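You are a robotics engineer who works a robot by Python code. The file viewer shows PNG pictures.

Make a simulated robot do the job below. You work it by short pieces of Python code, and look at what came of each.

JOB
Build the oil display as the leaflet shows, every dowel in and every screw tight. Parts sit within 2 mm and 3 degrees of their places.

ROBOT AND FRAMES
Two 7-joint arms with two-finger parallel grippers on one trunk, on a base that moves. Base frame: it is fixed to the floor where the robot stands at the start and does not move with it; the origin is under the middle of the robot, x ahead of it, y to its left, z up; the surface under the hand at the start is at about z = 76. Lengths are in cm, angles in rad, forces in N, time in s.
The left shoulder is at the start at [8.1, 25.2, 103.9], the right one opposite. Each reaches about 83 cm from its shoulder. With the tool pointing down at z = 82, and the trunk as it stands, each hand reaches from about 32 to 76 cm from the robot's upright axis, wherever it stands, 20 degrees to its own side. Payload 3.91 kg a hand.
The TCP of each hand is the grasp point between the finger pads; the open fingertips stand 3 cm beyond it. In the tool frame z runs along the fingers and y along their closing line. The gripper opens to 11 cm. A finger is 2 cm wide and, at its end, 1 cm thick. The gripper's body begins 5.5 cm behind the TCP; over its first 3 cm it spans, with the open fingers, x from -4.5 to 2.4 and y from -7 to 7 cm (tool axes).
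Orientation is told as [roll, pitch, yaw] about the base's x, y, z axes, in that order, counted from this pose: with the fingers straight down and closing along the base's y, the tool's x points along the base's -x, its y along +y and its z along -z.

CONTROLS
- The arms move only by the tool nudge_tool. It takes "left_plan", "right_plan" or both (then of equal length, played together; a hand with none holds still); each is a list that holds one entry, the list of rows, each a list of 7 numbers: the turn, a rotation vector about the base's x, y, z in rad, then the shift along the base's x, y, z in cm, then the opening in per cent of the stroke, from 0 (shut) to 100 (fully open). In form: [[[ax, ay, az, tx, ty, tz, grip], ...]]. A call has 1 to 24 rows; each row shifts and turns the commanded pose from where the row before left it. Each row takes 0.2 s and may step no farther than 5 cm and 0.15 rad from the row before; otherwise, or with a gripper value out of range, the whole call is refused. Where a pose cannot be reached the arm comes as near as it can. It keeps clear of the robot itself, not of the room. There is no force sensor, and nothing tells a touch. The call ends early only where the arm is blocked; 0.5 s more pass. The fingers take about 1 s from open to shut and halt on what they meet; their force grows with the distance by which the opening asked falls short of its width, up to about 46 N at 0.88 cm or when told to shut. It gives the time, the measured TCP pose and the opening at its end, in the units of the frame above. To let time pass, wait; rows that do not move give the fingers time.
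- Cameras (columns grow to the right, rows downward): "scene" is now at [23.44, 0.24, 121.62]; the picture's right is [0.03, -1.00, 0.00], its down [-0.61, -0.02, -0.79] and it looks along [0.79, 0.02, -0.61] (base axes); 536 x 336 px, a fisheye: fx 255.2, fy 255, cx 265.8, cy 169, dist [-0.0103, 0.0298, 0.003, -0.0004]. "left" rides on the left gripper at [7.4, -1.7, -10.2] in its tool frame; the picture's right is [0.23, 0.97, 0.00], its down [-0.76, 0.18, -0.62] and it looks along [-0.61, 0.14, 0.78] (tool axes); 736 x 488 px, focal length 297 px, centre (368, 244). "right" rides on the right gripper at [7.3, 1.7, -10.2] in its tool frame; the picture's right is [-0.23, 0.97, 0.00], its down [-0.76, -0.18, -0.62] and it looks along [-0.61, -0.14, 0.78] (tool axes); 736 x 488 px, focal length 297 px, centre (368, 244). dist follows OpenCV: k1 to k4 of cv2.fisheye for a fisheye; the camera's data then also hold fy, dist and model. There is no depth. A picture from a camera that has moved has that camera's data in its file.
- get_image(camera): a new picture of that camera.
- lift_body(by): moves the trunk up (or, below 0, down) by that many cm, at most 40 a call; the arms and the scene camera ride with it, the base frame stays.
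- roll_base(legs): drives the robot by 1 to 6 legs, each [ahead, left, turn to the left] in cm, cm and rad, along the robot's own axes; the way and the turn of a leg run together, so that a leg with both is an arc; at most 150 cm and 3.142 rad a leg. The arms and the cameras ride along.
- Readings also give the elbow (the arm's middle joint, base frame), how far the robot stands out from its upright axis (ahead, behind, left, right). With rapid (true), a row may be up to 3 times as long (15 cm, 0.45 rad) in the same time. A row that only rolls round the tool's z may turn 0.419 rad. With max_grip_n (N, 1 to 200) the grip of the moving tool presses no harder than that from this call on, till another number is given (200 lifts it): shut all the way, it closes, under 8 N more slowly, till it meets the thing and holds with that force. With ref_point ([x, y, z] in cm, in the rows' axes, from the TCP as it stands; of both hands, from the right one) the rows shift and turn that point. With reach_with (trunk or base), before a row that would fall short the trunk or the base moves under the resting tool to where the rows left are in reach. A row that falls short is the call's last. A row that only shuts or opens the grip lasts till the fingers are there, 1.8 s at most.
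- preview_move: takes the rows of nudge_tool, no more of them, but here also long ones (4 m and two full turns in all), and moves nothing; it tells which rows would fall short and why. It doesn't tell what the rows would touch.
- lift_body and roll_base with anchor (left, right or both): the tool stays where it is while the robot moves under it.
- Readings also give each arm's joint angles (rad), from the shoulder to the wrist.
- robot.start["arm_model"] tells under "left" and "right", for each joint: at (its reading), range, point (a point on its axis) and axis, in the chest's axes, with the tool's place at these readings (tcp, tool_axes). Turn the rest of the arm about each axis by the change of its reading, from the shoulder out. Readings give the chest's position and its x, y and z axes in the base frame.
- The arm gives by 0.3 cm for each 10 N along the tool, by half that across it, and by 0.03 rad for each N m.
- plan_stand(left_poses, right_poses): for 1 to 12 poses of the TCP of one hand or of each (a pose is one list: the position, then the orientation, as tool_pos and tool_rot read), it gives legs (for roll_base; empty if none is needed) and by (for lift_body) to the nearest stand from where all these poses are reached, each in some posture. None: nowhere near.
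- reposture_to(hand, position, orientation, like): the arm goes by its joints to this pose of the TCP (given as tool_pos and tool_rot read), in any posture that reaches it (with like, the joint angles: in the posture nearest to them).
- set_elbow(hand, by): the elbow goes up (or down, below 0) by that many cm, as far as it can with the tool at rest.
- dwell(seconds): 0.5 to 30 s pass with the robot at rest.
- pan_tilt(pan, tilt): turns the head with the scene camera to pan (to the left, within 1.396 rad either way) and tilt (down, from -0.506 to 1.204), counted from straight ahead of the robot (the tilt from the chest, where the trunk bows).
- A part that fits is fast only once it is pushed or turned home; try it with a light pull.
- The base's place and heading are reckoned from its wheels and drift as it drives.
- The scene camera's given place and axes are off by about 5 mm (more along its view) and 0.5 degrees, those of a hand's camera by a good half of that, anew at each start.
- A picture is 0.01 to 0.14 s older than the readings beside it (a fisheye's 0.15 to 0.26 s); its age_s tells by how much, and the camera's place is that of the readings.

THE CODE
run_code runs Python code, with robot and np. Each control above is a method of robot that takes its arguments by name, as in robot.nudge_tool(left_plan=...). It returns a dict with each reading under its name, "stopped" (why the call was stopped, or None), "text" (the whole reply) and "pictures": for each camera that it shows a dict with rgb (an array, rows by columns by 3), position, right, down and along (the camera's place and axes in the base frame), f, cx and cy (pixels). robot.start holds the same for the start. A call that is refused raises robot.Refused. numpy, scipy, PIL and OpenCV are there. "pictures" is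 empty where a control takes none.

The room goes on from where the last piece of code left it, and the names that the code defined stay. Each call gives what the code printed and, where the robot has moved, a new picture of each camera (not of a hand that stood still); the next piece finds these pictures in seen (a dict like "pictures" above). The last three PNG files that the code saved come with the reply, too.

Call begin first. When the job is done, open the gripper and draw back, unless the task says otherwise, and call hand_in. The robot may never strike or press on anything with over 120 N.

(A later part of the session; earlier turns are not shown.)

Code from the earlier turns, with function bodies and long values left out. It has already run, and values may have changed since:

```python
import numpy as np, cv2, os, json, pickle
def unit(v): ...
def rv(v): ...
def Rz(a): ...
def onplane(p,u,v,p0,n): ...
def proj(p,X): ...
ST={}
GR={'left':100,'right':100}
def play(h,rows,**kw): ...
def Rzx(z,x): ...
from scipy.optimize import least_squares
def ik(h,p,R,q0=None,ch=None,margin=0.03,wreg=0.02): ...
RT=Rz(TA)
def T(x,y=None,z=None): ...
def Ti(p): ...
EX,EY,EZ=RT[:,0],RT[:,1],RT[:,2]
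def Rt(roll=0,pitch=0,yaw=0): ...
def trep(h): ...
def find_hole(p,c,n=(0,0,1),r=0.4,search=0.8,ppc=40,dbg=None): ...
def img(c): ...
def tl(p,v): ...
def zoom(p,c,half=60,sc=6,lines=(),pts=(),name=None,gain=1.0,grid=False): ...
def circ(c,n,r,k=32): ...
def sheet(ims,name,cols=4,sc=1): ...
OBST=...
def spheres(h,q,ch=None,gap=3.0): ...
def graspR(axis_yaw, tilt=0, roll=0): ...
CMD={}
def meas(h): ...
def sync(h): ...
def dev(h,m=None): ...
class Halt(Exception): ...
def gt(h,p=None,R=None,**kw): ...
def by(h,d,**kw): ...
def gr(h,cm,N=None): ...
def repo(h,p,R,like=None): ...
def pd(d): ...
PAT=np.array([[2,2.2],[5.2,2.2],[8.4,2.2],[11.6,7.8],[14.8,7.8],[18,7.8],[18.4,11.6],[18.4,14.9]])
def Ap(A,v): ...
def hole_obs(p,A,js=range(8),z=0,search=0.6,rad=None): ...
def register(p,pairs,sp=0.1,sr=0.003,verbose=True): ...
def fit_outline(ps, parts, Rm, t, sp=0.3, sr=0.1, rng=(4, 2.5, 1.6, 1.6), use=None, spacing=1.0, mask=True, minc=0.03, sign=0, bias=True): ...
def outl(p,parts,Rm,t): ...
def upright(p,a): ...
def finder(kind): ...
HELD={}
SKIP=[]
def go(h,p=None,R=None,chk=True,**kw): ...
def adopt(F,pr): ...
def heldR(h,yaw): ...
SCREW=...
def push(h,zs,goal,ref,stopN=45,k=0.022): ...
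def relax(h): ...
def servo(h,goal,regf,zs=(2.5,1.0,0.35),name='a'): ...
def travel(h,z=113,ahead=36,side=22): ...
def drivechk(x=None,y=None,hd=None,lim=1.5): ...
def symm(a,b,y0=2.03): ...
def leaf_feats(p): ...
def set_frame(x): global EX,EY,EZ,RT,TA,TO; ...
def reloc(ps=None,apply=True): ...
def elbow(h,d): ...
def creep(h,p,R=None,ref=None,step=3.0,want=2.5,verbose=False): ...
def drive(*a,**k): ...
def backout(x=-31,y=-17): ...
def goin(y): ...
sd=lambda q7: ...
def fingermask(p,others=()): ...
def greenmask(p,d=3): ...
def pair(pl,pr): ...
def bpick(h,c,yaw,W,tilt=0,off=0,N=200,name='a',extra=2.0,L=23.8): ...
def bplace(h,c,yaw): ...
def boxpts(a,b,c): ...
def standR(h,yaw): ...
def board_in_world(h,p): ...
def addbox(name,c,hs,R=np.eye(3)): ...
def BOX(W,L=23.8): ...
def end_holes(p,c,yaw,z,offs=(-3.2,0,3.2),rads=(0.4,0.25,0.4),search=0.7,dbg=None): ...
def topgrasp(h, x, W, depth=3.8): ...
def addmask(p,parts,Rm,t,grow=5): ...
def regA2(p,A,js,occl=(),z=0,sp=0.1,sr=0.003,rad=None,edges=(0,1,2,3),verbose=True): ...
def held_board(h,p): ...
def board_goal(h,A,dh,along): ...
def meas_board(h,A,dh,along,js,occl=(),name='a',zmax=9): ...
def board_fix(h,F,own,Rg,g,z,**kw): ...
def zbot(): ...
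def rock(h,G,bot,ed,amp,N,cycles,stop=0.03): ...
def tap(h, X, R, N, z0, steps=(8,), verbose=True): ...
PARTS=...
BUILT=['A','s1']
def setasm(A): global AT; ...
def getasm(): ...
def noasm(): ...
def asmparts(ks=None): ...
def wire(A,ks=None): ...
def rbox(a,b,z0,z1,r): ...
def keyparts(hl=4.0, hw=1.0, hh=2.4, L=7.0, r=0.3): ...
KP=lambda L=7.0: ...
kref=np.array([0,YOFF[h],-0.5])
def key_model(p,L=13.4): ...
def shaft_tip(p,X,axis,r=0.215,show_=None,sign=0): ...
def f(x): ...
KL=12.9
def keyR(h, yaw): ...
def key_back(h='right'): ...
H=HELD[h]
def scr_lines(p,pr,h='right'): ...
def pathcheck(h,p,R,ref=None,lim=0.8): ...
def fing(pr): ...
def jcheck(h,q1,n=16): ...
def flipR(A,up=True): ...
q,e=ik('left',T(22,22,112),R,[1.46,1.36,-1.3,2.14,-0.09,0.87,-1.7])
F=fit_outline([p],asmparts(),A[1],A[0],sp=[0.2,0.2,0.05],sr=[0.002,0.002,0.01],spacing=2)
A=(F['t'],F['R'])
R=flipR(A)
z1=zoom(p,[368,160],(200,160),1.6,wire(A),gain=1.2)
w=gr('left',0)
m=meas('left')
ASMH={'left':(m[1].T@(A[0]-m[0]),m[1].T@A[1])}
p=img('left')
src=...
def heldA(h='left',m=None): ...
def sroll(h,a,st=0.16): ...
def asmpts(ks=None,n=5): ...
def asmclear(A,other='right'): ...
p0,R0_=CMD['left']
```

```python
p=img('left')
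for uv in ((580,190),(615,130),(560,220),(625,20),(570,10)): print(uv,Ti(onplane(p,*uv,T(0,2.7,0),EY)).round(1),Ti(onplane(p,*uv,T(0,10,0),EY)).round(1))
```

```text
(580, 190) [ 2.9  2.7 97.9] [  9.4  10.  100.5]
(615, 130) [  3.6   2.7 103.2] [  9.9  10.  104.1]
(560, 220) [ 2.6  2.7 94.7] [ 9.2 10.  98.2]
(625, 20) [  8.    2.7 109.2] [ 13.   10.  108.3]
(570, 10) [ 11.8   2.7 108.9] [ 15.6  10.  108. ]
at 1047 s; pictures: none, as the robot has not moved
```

```python
addbox('chestF',[-6,2.7,112],[11,14,22]) ; CH=OBST.pop('chestF')
gt('left',[26,16.5,101],step=2); p0,R0_=CMD['left']
print(min(asmclear(heldA('left',(p0,R0_@Rz(a))))[0] for a in np.linspace(0,-np.pi,13)), min(CH(Ti(Ap(heldA('left',(p0,R0_@Rz(a))),asmpts()))).min() for a in np.linspace(0,-np.pi,13)))
sroll('left',-np.pi); trep('left'); print(dev('left'))
B=heldA(); print(Ti(B[0]),RT.T@B[1]); p=img('left'); zoom(p,[368,244],(368,244),1.2,wire(B),name='a',gain=1.2)
```

```text
(2.8, 'key') 3.3074890108376938
left T [ 25.956  16.562 101.   ] [ 1.215 -1.567 -2.788] gap 1.6 q [1.925, 1.089, -2.168, 1.993, 0.398, 0.764, 0.731] elb [  9.728  55.843 117.62 ] t 1053.6
(array([-0.03 ,  0.052,  0.016]), array([ 0.002, -0.004, -0.002]))
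[ 28.22   21.281 109.23 ] [[-0.003 -1.     0.003]
 [-1.     0.003 -0.001]
 [ 0.001 -0.003 -1.   ]]
at 1054 s; pictures: scene, left, a.png
```

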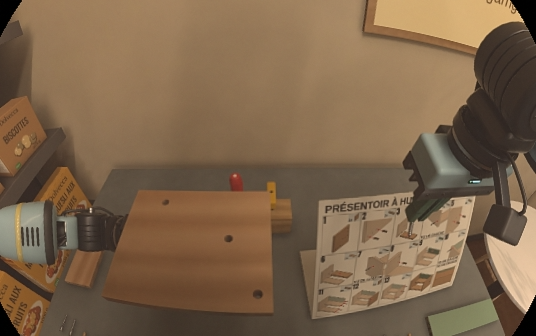

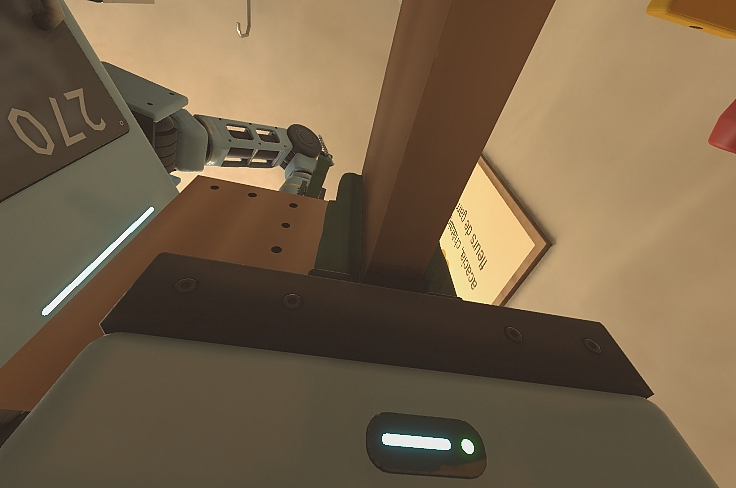

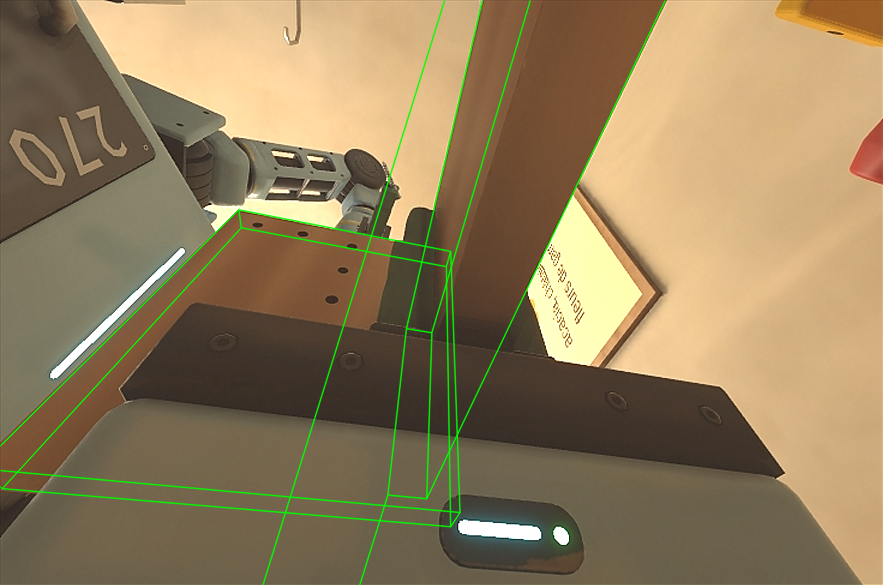

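```python
BF=(np.array([30.67,41.81,77.6]),Rz(-1.805)); addbox('Bflat',BF[0]+BF[1]@[10,8.5,-0.8],[10,8.5,0.8],BF[1])
h='left'; t,Rl=ASMH[h]; foot=t+Rl@[5.2,2.2,24.1]
Rg=RT@np.array([[0,-1,0],[-1,0,0],[0,0,-1.]]); m=meas(h); Rcmd=Rg@Rl.T@m[1].T@CMD[h][1]
gt(h,[24.5,15,79],Rcmd,ref=foot,step=2); print(asmclear(heldA())); 
G=T(24.5,15,76); go(h,G+[0,0,0.8],ref=foot,step=1)
o=push(h,[0.4,0.2,0,-0.15,-0.3,-0.45],G,foot,10,k=0.015); B=heldA(); print(Ti(B[0]),RT.T@B[1],dev(h)); setasm(B); trep(h)
```

```text
[(3.4, 'Bflat'), (3.4, 'table'), (9.5, 'leaflet')]
  cmd 0.40 at 0.57  11 N [-0.16 -0.15];
[ 26.568  20.184 100.635] [[ 0.005 -1.    -0.002]
 [-1.    -0.005 -0.005]
 [ 0.005  0.002 -1.   ]] (array([-0.213, -0.048,  0.057]), array([-0.001, -0.001,  0.004]))
left T [24.305 15.432 92.46 ] [-2.72  -1.568  1.157] gap 1.6 q [1.679, 0.988, -2.142, 1.866, 0.457, 0.805, 0.506] elb [ 11.237  53.831 112.73 ] t 1057.0
at 1057 s; pictures: scene, left
```

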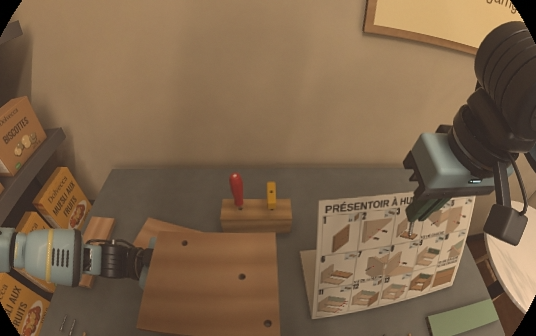

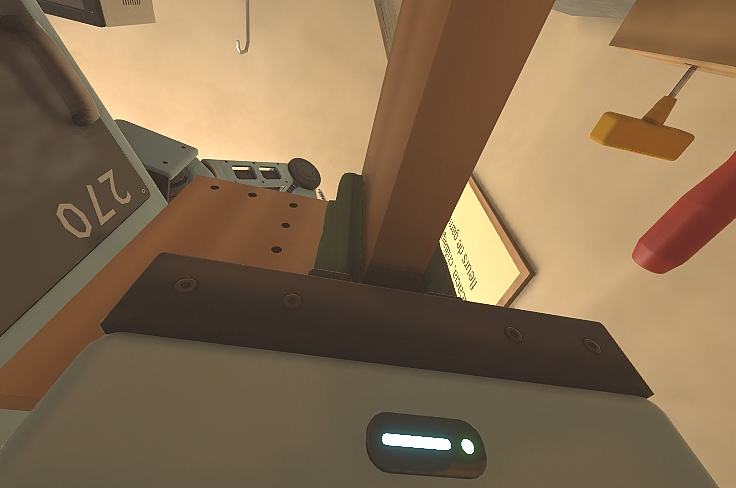

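```python
o=push(h,[0.2,0.05,-0.1,-0.25,-0.4,-0.55],G,foot,25,k=0.015); B=heldA(); print(Ti(B[0]),RT.T@B[1],dev(h)); setasm(B); trep(h)
```

```text
cmd 0.20 at 0.36  10 N [-0.05 -0.16];  cmd 0.05 at 0.21  10 N [-0.2  -0.17];  cmd -0.10 at 0.14  15 N [-0.14 -0.06];  cmd -0.25 at 0.10  23 N [-0.14 -0.09];  cmd -0.40 at 0.10  33 N [-0.14 -0.09];
[ 26.629  20.154 100.189] [[ 0.005 -1.    -0.004]
 [-1.    -0.005 -0.001]
 [ 0.001  0.004 -1.   ]] (array([-0.12 , -0.063,  0.397]), array([0.002, 0.   , 0.003]))
left T [24.398 15.417 92.   ] [-1.252 -1.568 -0.312] gap 1.6 q [1.686, 0.97, -2.169, 1.852, 0.48, 0.813, 0.483] elb [ 11.966  53.595 112.88 ] t 1059.5
at 1060 s; pictures: scene, left
```

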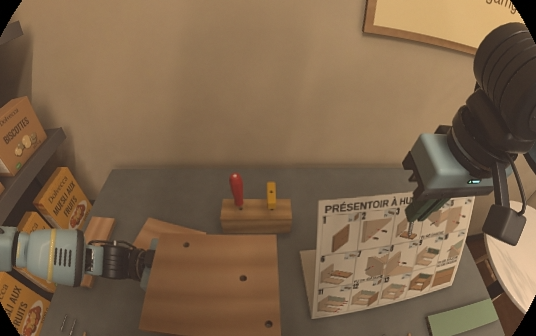

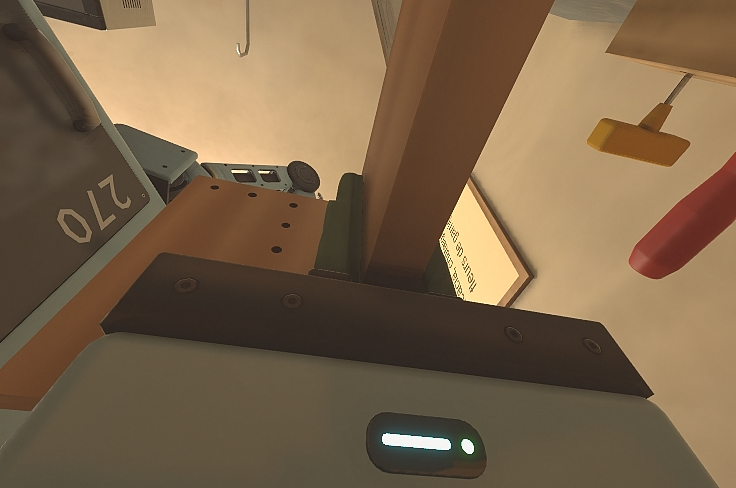

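```python
go('left',G+[0,0,-0.2],ref=foot,free=False,chk=False); B=heldA(); setasm(B)
src='''
def fit_out(ps,B,js=(1,4,7),z=-1.6,search=0.8,sp=0.5,sr=0.01):
    O=[o for p in ps for o in hole_obs(p,B,js,z=z,rad=0.5,search=search)]
    mk=lambda x:(B[0]+x[:3]+(np.eye(3)-rv(x[3:]))@(Ap(B,[*PAT[js[0]],z])-B[0]),rv(x[3:])@B[1])
    f=least_squares(lambda x:np.r_[np.concatenate([proj(p,Ap(mk(x),[*PAT[j],z]))-uv for p,j,uv in O])/0.7,x[:3]/sp,x[3:]/sr],np.zeros(6),loss='soft_l1',x_scale=[.1]*3+[.005]*3)
    print('out',(f.x[:3]@RT).round(2),(f.x[3:]@RT).round(4),[j for p,j,uv in O],'rms px',(0.7*np.sqrt(np.mean(f.fun[:-6]**2))).round(2))
    return mk(f.x)
def outlines(B,js=(1,4,7),z=-1.6): return [circ(Ap(B,[*PAT[j],z]),B[1][:,2],0.5) for j in js]+[Ap(B,[[0,0,z],[20,0,z],[20,17,z],[0,17,z],[0,0,z]])]
'''
open('h26.py','a').write(src); exec(src)
h='right'; tip=H['tip']; Hh=Ap(B,[*PAT[1],-1.6]); print(Ti(Hh))
ps=[]
gt(h,[24,0,116],Rt(0,-0.1,0.8)); gt(h,[26,12,111],Rt(0,0.0,0.8)); ps.append(img(h))
gt(h,[20,14,111],Rt(0,-0.1,0.3)); ps.append(img(h))
go(h,Hh+[0,0,7],heldR(h,0.8),ref=tip); ps.append(img(h)); trep(h)
B2=fit_out(ps,B); sheet([zoom(p,[368,160],(260,160),1.2,outlines(B2),gain=1.3) for p in ps],'a',cols=2)
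```

```text
[ 24.442  14.95  101.808]
right T [ 22.922  13.331 114.3  ] [ 0.01  -0.719  0.793] gap 0.53 q [2.178, 0.154, -1.459, 2.098, 1.187, -1.292, 1.241] elb [ 22.719 -25.274 127.61 ] t 1066.1
out [ 0.11  0.2  -0.17] [-0.001  0.001  0.007] [1, 4, 1] rms px 0.74
at 1066 s; pictures: scene, right, left, a.png
```

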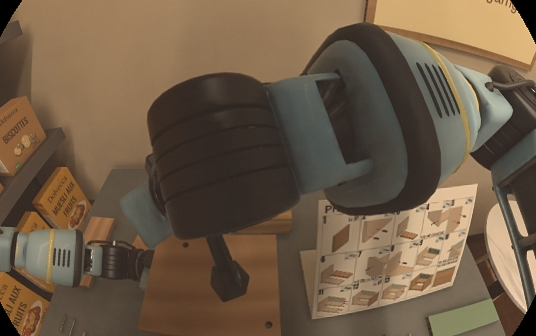

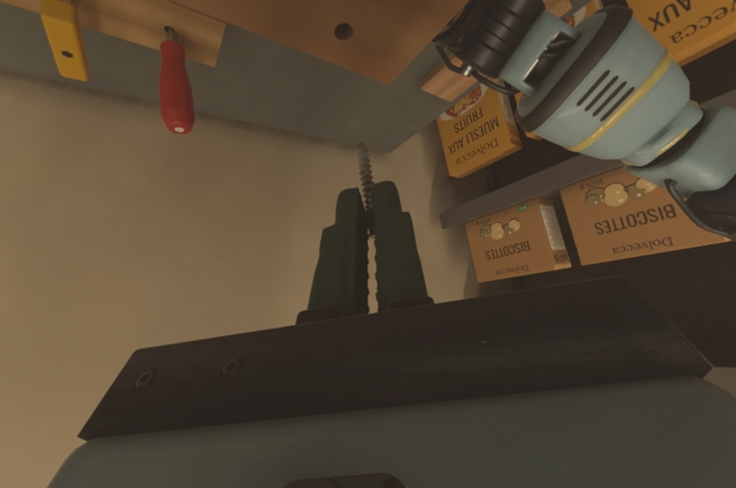

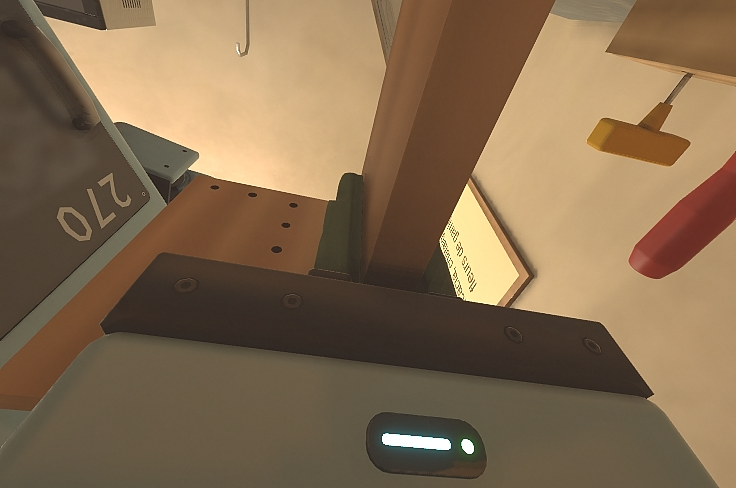

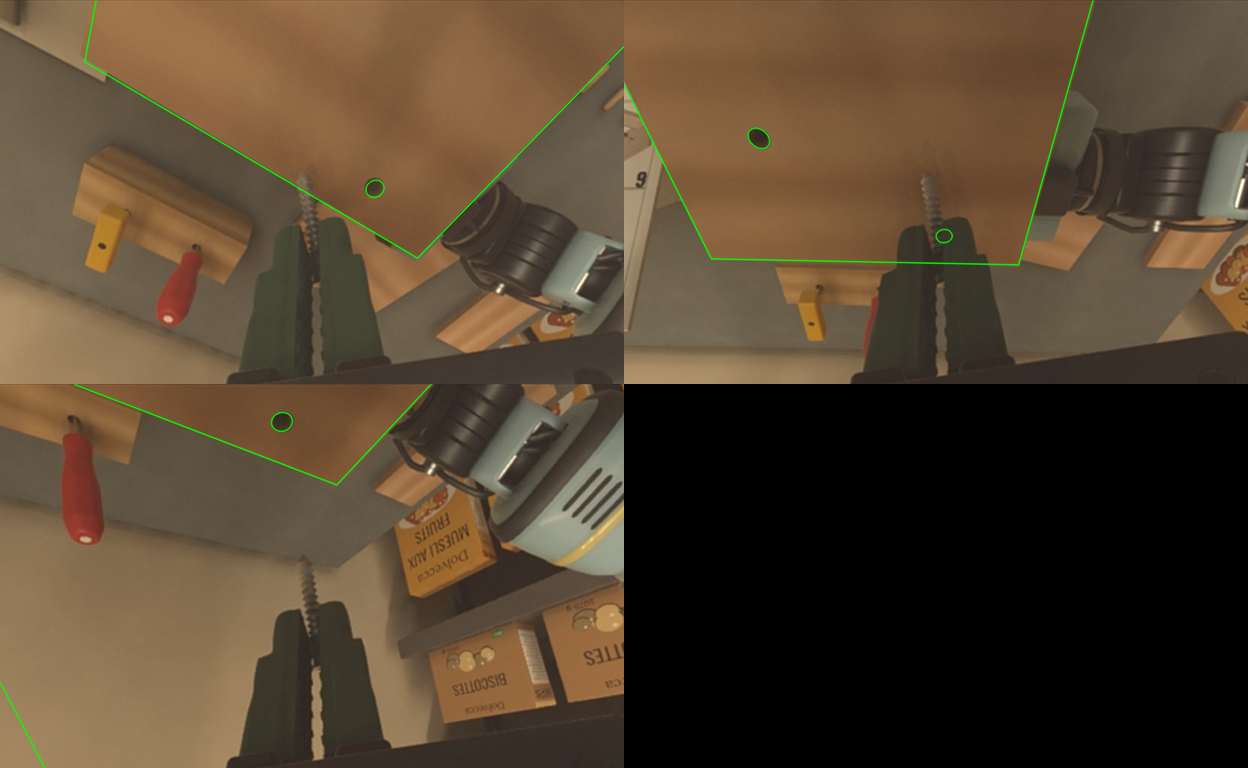

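```python
Hh=Ap(B2,[*PAT[1],-1.6])
for z in (3.5,1.6):
    go(h,Hh+[0,0,z],ref=tip); ps.append(img(h))
B2=fit_out(ps,B); Hh=Ap(B2,[*PAT[1],-1.6]); print(Ti(Hh))
for p in ps:
    d=find_hole(p,Hh,r=0.5,search=0.5); print(d and (Ti(d['X']).round(2),round(d['r'],3),round(d['score'],2),round(d['rms'],3)))
p=ps[-1]; zoom(p,Hh+[0,0,1],(50,45),8,outlines(B2)+scr_lines(p,p),gain=1.6,name='a',grid=True)
```

```text
out [ 0.09  0.21 -0.17] [-0.002  0.001  0.009] [1, 4, 1, 1, 1] rms px 0.61
[ 24.529  15.165 101.634]
(array([ 24.5 ,  15.04, 101.63]), np.float64(0.527), 0.44, 0.007)
(array([ 24.18,  14.72, 101.63]), np.float64(0.475), 0.12, 0.047)
(array([ 24.56,  15.19, 101.63]), np.float64(0.536), 0.47, 0.005)
(array([ 24.51,  15.19, 101.63]), np.float64(0.536), 0.49, 0.006)
(array([ 24.52,  15.16, 101.63]), np.float64(0.535), 0.44, 0.006)
at 1067 s; pictures: scene, right, a.png
```

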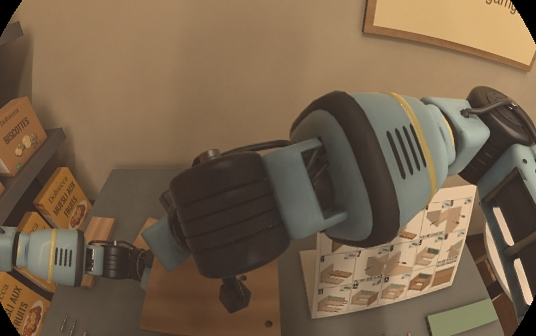

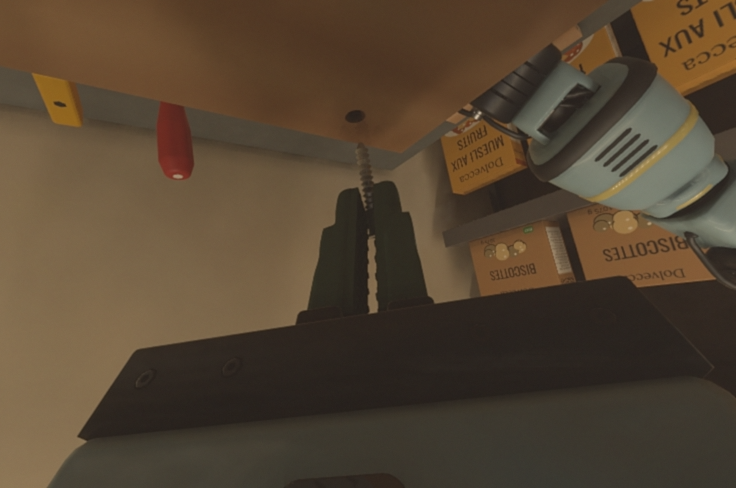

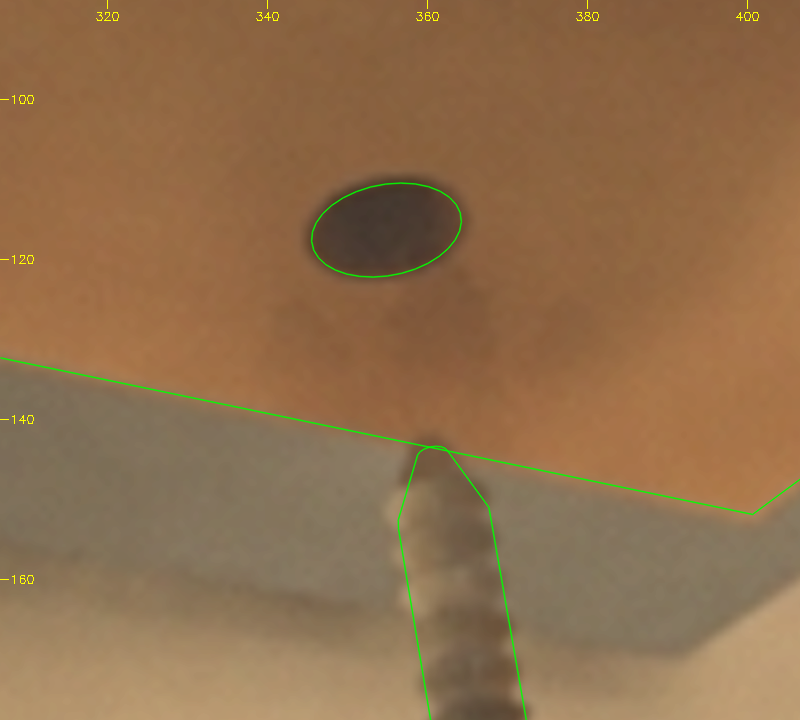

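```python
def regH(p,X,r=0.53):
    d=find_hole(p,X,r=r,search=0.4)
    return register(p,[(X,d['uv'])]) if d and d['score']>0.25 and d['rms']<0.03 else p
SKIP[:]=['A','s1']
Gs=servo(h,Hh,lambda p:regH(p,Hh),zs=(1.6,0.9,0.55),name='b')
o=push(h,[-0.2,-0.6,-1.0,-1.4,-1.7,-2.0,-2.3,-2.6],Gs,tip,12)
p=img(h); zoom(p,Hh+[0,0,1],(60,50),6,outlines(B2)+scr_lines(p,p),gain=1.6,name='a',grid=True); print(p['gap'],dev(h))
```

```text
reg right 1 [0.   0.01 0.01] [ 0. -0.  0.] rms 0.0
 move [ 0.05 -0.02 -0.77]
 reg right 1 [ 0.03 -0.03  0.  ] [-0.    -0.    -0.001] rms 0.01
 move [ 0.02  0.01 -0.25]
 reg right 1 [ 0.01 -0.03 -0.01] [-0.  0. -0.] rms 0.0
 rest [-0.013  0.031  0.563]
  cmd -0.20 at -0.20  0 N [-0.    0.05];  cmd -0.60 at -0.35  11 N [-0.02  0.01];  cmd -1.00 at -0.36  29 N [-0.08  0.08];
0.53 (array([-0.072,  0.033,  0.575]), array([ 0.008, -0.007, -0.   ]))
at 1071 s; pictures: scene, right, left, b.png, a.png
```

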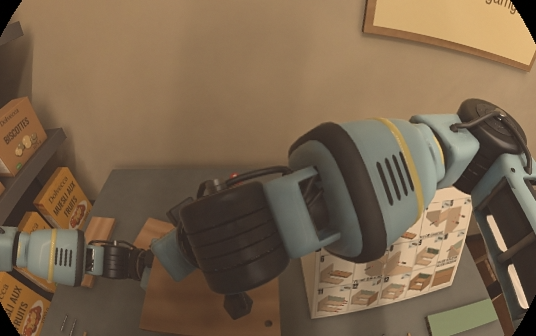

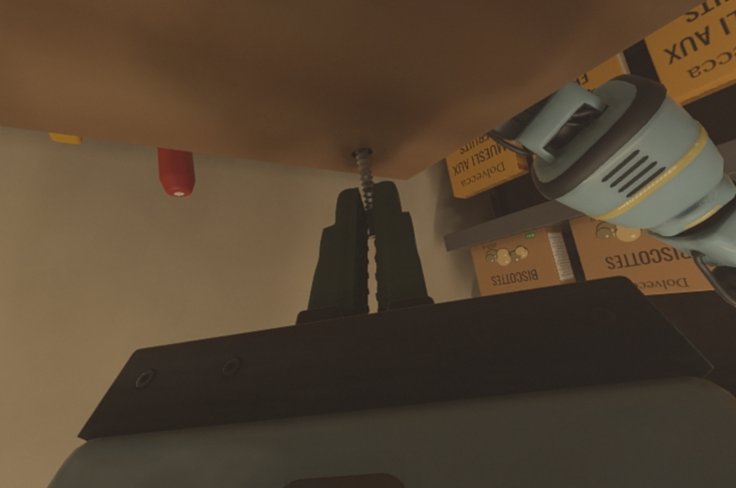

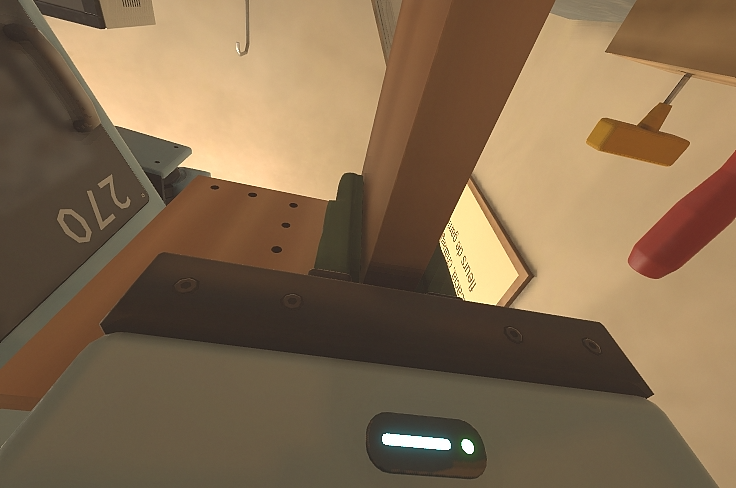

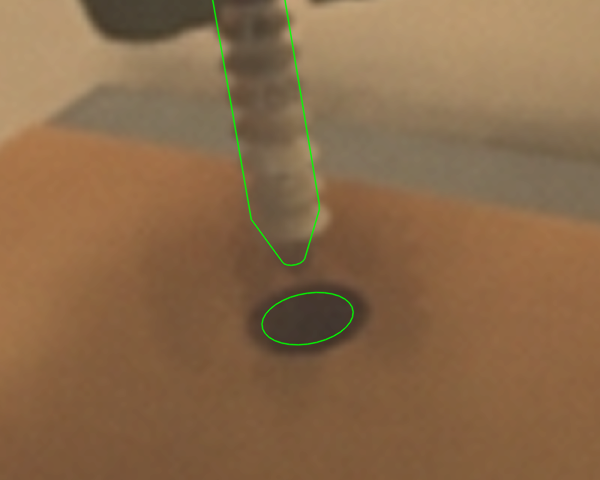

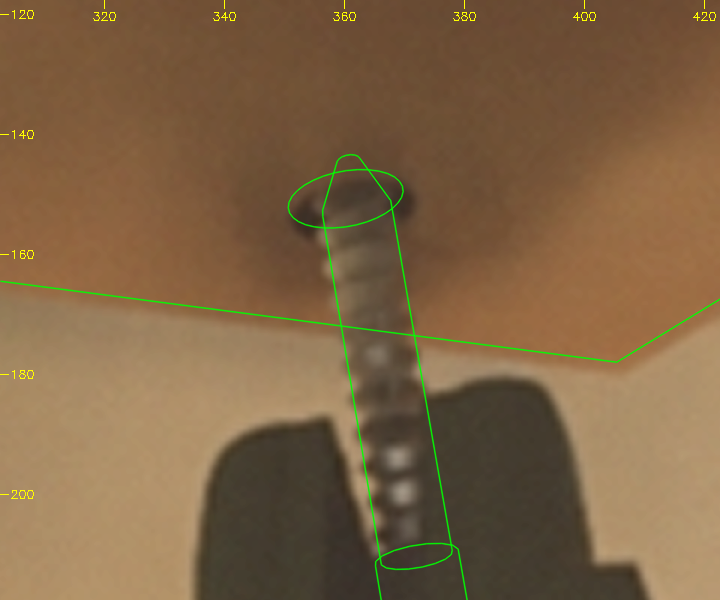

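```python
def probe(h,G,ref,offs,lab=''):
    for o_ in offs:
        go(h,G+RT@np.array(o_,float),ref=ref,free=False,chk=False); m=meas(h); X=(m[0]+m[1]@ref-G)@RT
        ml=meas('left'); print(np.round(o_,2),'->',X.round(2),'rot',dev(h,m)[1].round(3),'left',dev('left',ml)[0].round(2),dev('left',ml)[1].round(3))
probe(h,Gs,tip,[[0,0,-0.55],[0.2,0,-0.55],[0,0.2,-0.55],[-0.2,0,-0.55],[0,-0.2,-0.55],[0.3,0,-0.55],[0,0.3,-0.55],[-0.3,0,-0.55],[0,-0.3,-0.55],[0,0,-0.55]])
p=img(h); zoom(p,Hh+[0,0,1],(60,50),6,outlines(B2)+scr_lines(p,p),gain=1.6,name='a',grid=True)
```

```text
[ 0.    0.   -0.55] -> [-0.05 -0.02 -0.42] rot [ 0.002 -0.001 -0.001] left [-0.08 -0.12  0.25] [0.001 0.001 0.005]
[ 0.2   0.   -0.55] -> [ 0.04  0.04 -0.39] rot [0.002 0.002 0.004] left [-0.01 -0.15  0.33] [0.003 0.004 0.006]
[ 0.    0.2  -0.55] -> [-0.07  0.15 -0.38] rot [-0.001 -0.001 -0.   ] left [-0.18 -0.14  0.31] [ 0.    -0.001  0.005]
[-0.2   0.   -0.55] -> [-0.13 -0.04 -0.59] rot [-0.002 -0.002 -0.002] left [-0.17 -0.08  0.33] [ 0.003 -0.004  0.004]
[ 0.   -0.2  -0.55] -> [-0.06 -0.05 -0.52] rot [0.003 0.001 0.002] left [-0.11 -0.17  0.24] [0.002 0.001 0.004]
[ 0.3   0.   -0.55] -> [ 0.15 -0.04 -0.62] rot [-0.003  0.006  0.002] left [ 0.06 -0.09  0.33] [0.001 0.005 0.006]
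[ 0.    0.3  -0.55] -> [ 0.08  0.22 -0.55] rot [-0.004  0.001 -0.   ] left [-0.15 -0.04  0.22] [-0.002  0.001  0.004]
[-0.3   0.   -0.55] -> [-0.25  0.1  -0.48] rot [ 0.002 -0.003 -0.001] left [-0.1  -0.17  0.31] [ 0.002 -0.006  0.005]
[ 0.   -0.3  -0.55] -> [-0.13 -0.13 -0.54] rot [0.005 0.002 0.003] left [-0.12 -0.21  0.32] [0.002 0.001 0.005]
[ 0.    0.   -0.55] -> [ 0.05 -0.02 -0.47] rot [-0.003  0.004  0.001] left [-0.05 -0.12  0.29] [-0.001  0.003  0.004]
at 1077 s; pictures: scene, left, a.png
```

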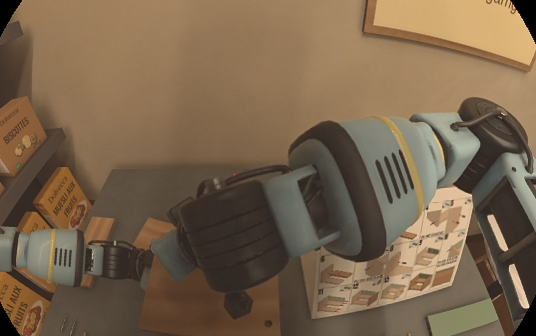

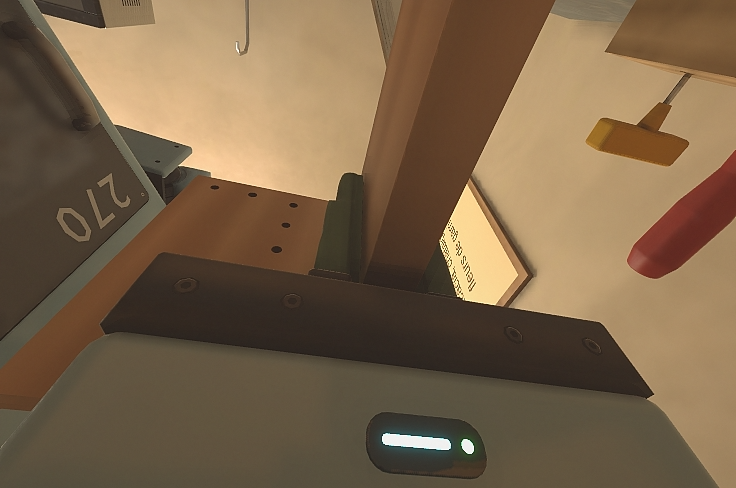

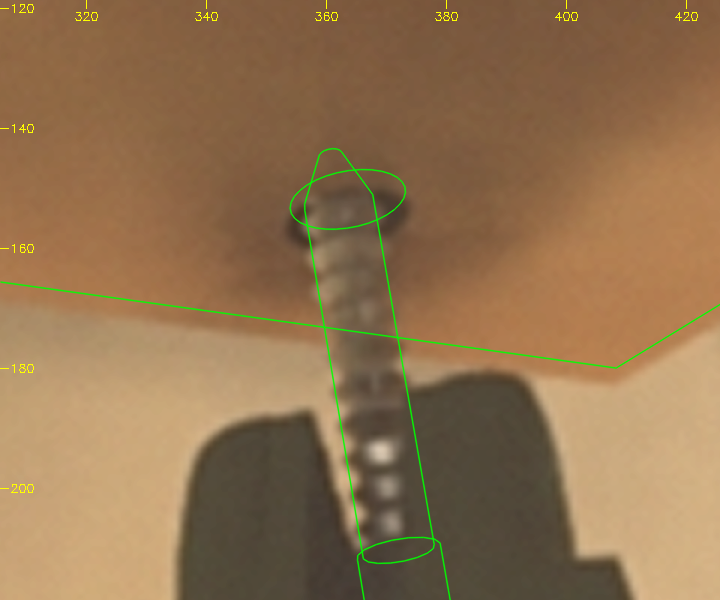

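```python
G2=Gs+RT@[-0.05,0,0]
o=push(h,[-0.8,-1.1,-1.4,-1.7,-2.0,-2.3,-2.6],G2,tip,12)
p=img(h); zoom(p,Hh+[0,0,1],(60,50),6,outlines(B2)+scr_lines(p,p),gain=1.6,name='a',grid=True); print(p['gap'],dev(h))
```

```text
cmd -0.80 at -0.74  2 N [0.04 0.02];  cmd -1.10 at -0.95  6 N [0.06 0.09];  cmd -1.40 at -1.35  2 N [0.06 0.  ];  cmd -1.70 at -1.72  -1 N [ 0.02 -0.  ];  cmd -2.00 at -1.85  6 N [-0.01 -0.01];  cmd -2.30 at -2.09  9 N [-0.04  0.05];  cmd -2.60 at -2.09  23 N [-0.    0.05];
0.55 (array([-0.061,  0.049,  0.435]), array([ 0.006, -0.009, -0.001]))
at 1081 s; pictures: scene, right, a.png
```

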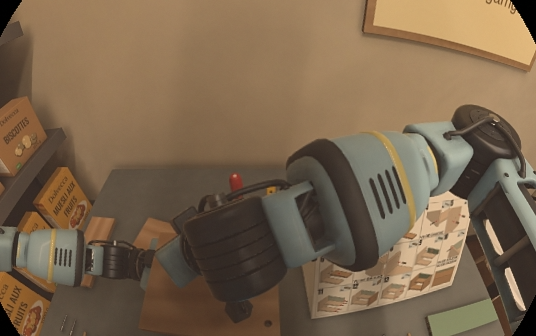

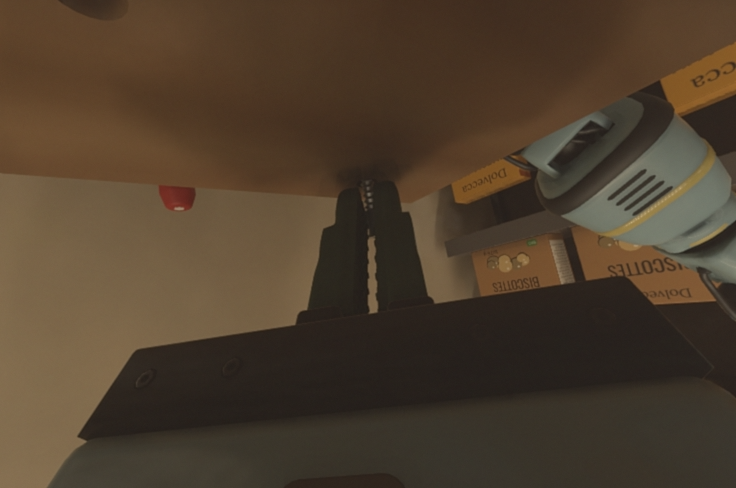

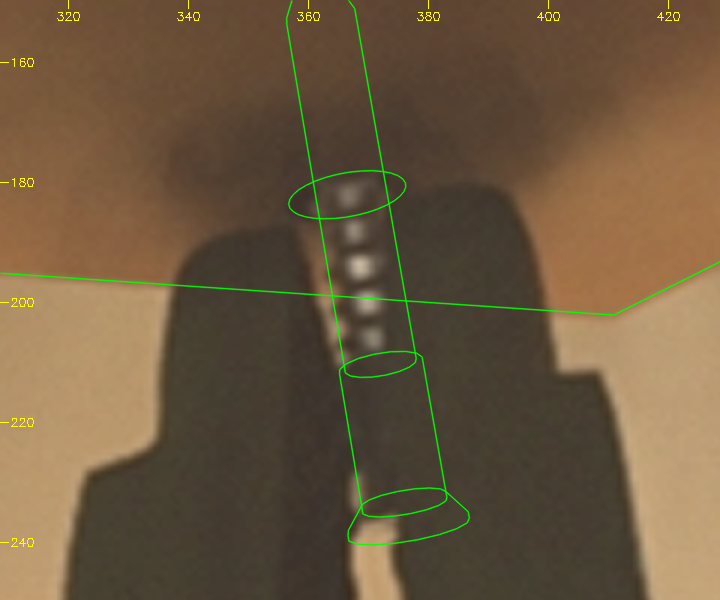

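```python
relax(h); gr(h,1.3); gr(h,2.6); f=np.array([np.cos(0.8),np.sin(0.8),0])
by(h,-f*2.2+[0,0,1.0],step=1.5); by(h,-f*2+[0,0,1.5],step=1.5); p1=img(h)
def stand_lines(p,X,ht): return outl(p,SCREW,RT,X+[0,0,ht-5])
z1=upright(p1,zoom(p1,Hh+[0,0,1.5],(50,50),6,stand_lines(p1,Hh,2.9),gain=1.6))
by(h,[0,0,4]); gr(h,9.8); go(h,Hh+RT@[0,0,8],graspR(1.57)); p2=img(h); trep(h)
z2=upright(p2,zoom(p2,Hh+[0,0,1.5],(50,50),6,stand_lines(p2,Hh,2.9),gain=1.6))
sheet([z1,z2],'a'); HELD.pop(h)
```

```text
right T [ 24.55  15.21 109.7 ] [0.003 0.002 1.575] gap 9.8 q [2.175, -0.143, -1.531, 1.456, 1.812, -1.602, 0.016] elb [ 22.132 -15.43  127.33 ] t 1087.9
at 1088 s; pictures: scene, right, left, a.png
```

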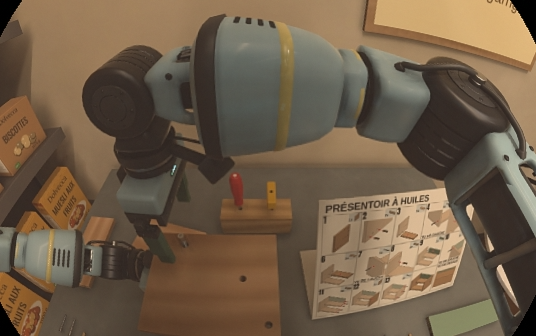

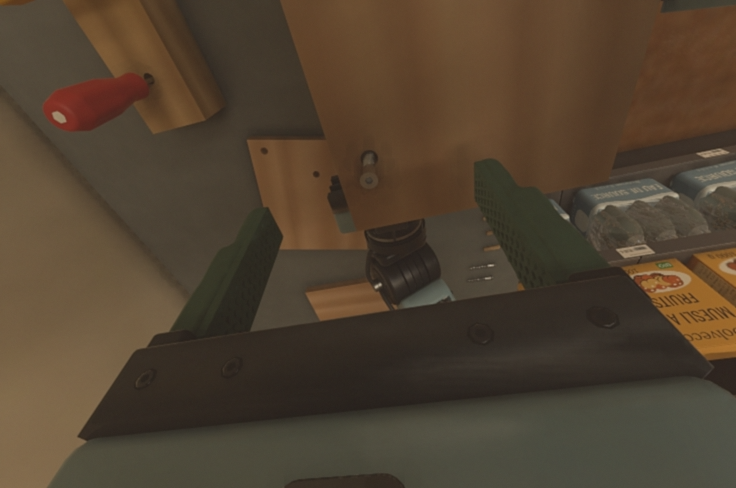

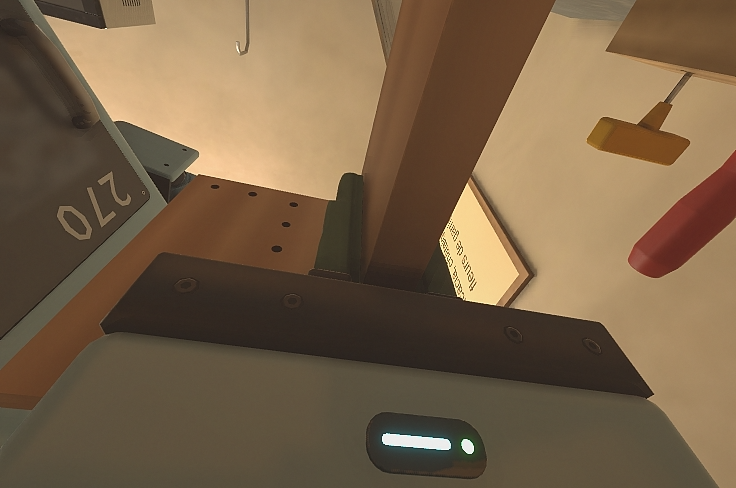

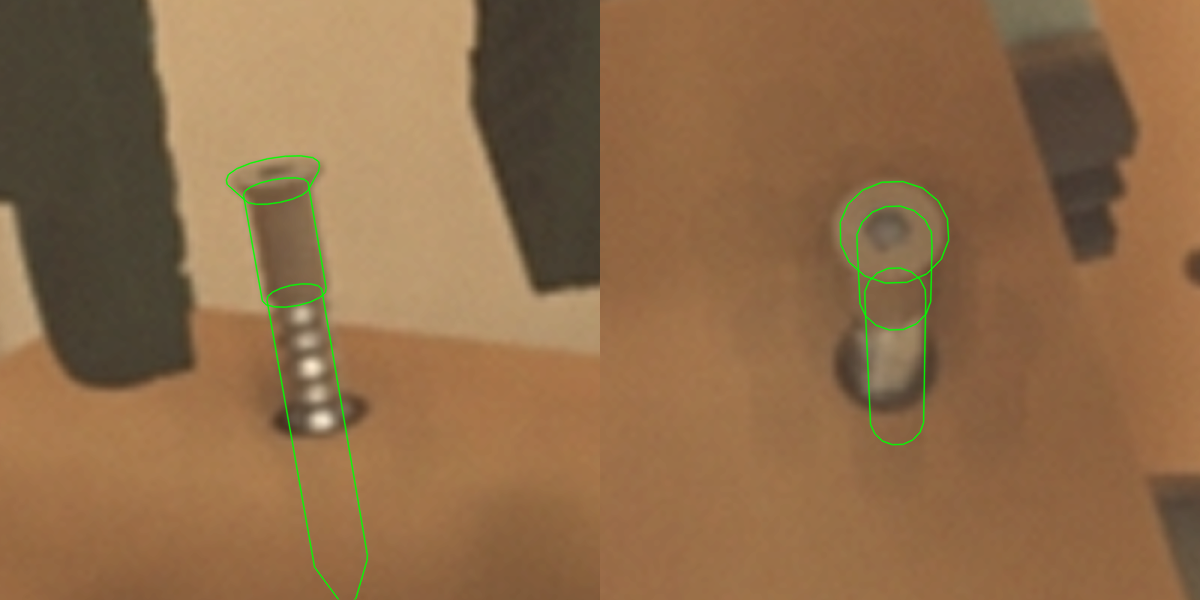

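```python
addbox('screw',Ti(Hh)+[0,0,1.5],[0.5,0.5,1.5]); SKIP[:]=[]
by(h,[0,0,4]); creep(h,T(47.3,0.3,104),graspR(1.57)); creep(h,T(47.3,0.3,96.5)); trep(h); p=img(h); zoom(p,T(47.3,0.3,88),(130,100),4,name='a',gain=1.4,grid=True)
```

```text
creep [ 47.3   0.3 104. ] [(10.2, 'leaflet', 'finger'), (10.2, 'red', 'finger')] q [ 2.01 -0.02 -1.63  0.79  1.68 -1.59 -0.78]
creep [47.3  0.3 96.5] [(4.1, 'key', 'finger'), (7.4, 'red', 'body')] q [ 1.89 -0.03 -1.65  0.78  1.6  -1.49 -0.78]
right T [47.33   0.357 96.56 ] [-0.001 -0.001  1.57 ] gap 9.8 q [1.887, -0.03, -1.649, 0.775, 1.6, -1.489, -0.784] elb [ 23.431 -19.234 118.07 ] t 1098.3
at 1098 s; pictures: scene, right, left, a.png
```

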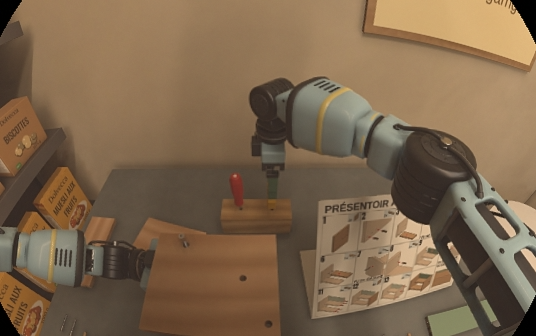

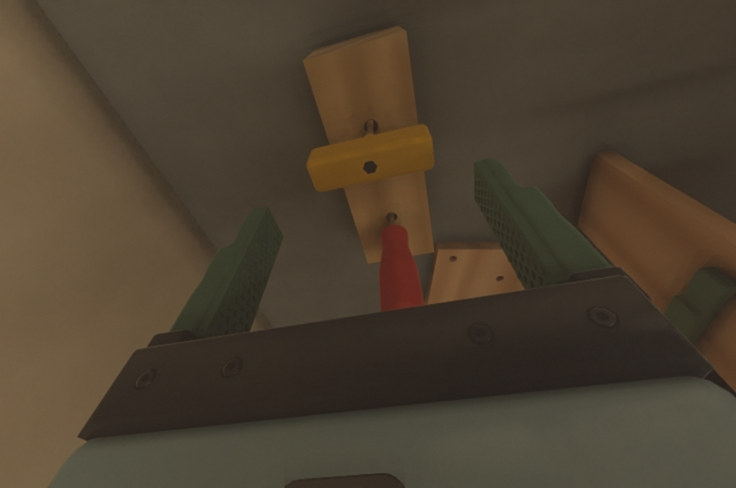

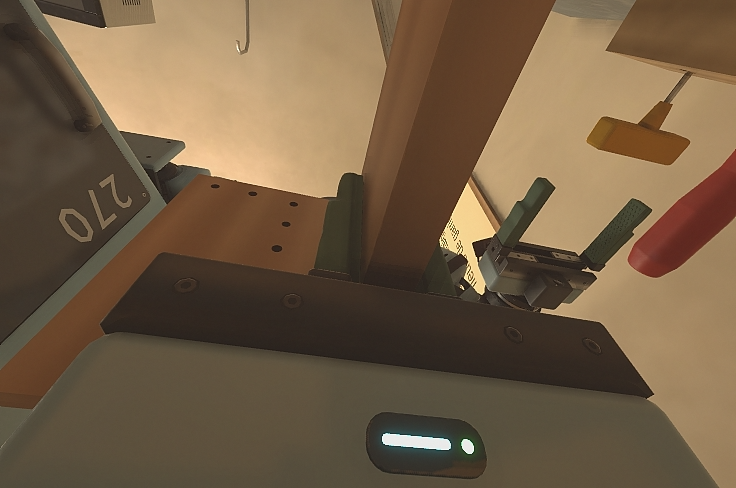

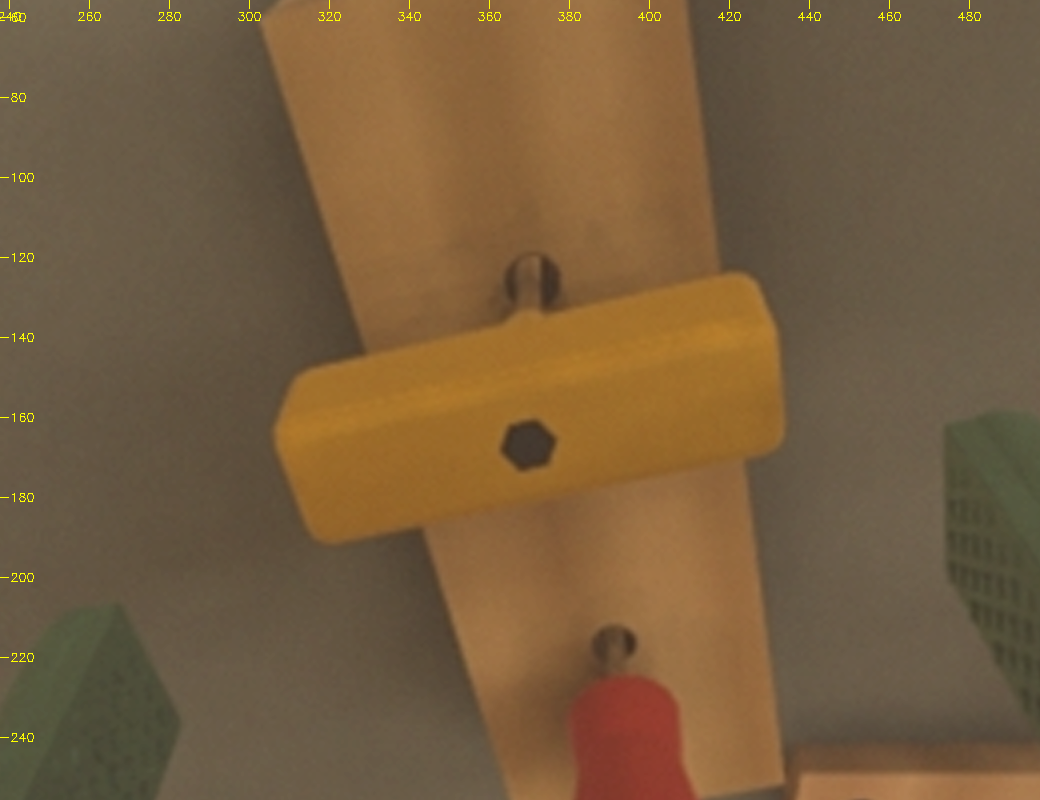

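```python
src='''
def key_look(p,name=None):
    d=find_hole(p,T(47.1,0.13,83.05),r=0.52,search=0.7); k=find_hole(p,T(47.3,0.3,89.66),r=0.38,search=0.9)
    hole=d['X'] if d['score']>0.2 and abs(d['r']-0.52)<0.07 else T(47.1,0.13,83.05); off=(k['X']-hole)*[1,1,0]; no=np.linalg.norm(off)
    ax=unit(EZ+off*max(0,1-0.29/max(no,1e-3))/6.6); F=fit_outline([p],KP()[:1],Rzx(ax,EX),k['X'],sp=0.03,sr=[0.003,0.003,0.15],rng=(8,4,2,1.6))
    print('hole',Ti(d['X']).round(2),round(d['r'],2),round(d['score'],2),'top',Ti(k['X']).round(2),round(k['r'],2),round(k['score'],2),'axis',(ax@RT).round(3),'fit',F['x'].round(3),F['n'])
    if k['score']<0.3: raise Halt()
    if name: zoom(p,k['X'],(90,70),4,outl(p,KP()[:1],F['R'],F['t']),pts=[hole,k['X']],name=name,gain=1.4)
    return k['X'],Rzx(ax,F['R'][:,0])
def key_get(h='right'):
    Xk,Rk=key_look(img(h),'a'); R=Rk@np.array([[0,-1,0],[-1,0,0],[0,0,-1.]]); SKIP[:]=['key']
    go(h,Xk+Rk[:,2]*4.5,R,ref=kref); go(h,Xk,ref=kref,step=1.5); m=meas(h); go(h,CMD[h][0]+(Xk-m[0]-m[1]@kref),chk=False)
    gr(h,7.9,N=200); w=gr(h,0); m=meas(h); print('gap',w,dev(h,m))
    go(h,CMD[h][0]+Rk[:,2]*3,step=1.5,free=False); go(h,CMD[h][0]+Rk[:,2]*7,step=2); SKIP[:]=[]
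    HELD[h]=dict(kind='key',tip=kref+[0,0,KL],ut=np.array([0,0,1.]))
'''
open('h27.py','w').write(src); exec(src)
print(kref); gt(h,[47.3,0.3,96.5]); key_get(); trep(h)
pl,pr=img('left'),img(h); tip=HELD[h]['tip']
sheet([zoom(q_,tl(pr,tip-[0,0,1.5]),40,7,pts=[tl(pr,tip)],gain=1.4,grid=True) for q_ in (pl,pr)],'b')
```

```text
[ 0.    0.05 -0.5 ]
hole [47.13  0.02 83.05] 0.54 0.28 top [47.32  0.27 89.66] 0.39 0.68 axis [0.003 0.003 1.   ] fit [-0.023 -0.114  0.052  0.051  0.002 -0.009  0.028] [319]
gap 7.56 (array([ 0.072, -0.052, -0.034]), array([-0.004,  0.005, -0.001]))
right T [47.453  0.376 99.11 ] [0.004 0.009 1.56 ] gap 7.56 q [1.944, -0.038, -1.66, 0.763, 1.644, -1.529, -0.78] elb [ 23.951 -18.95  119.48 ] t 1104.6
at 1105 s; pictures: scene, right, left, a.png, b.png
```

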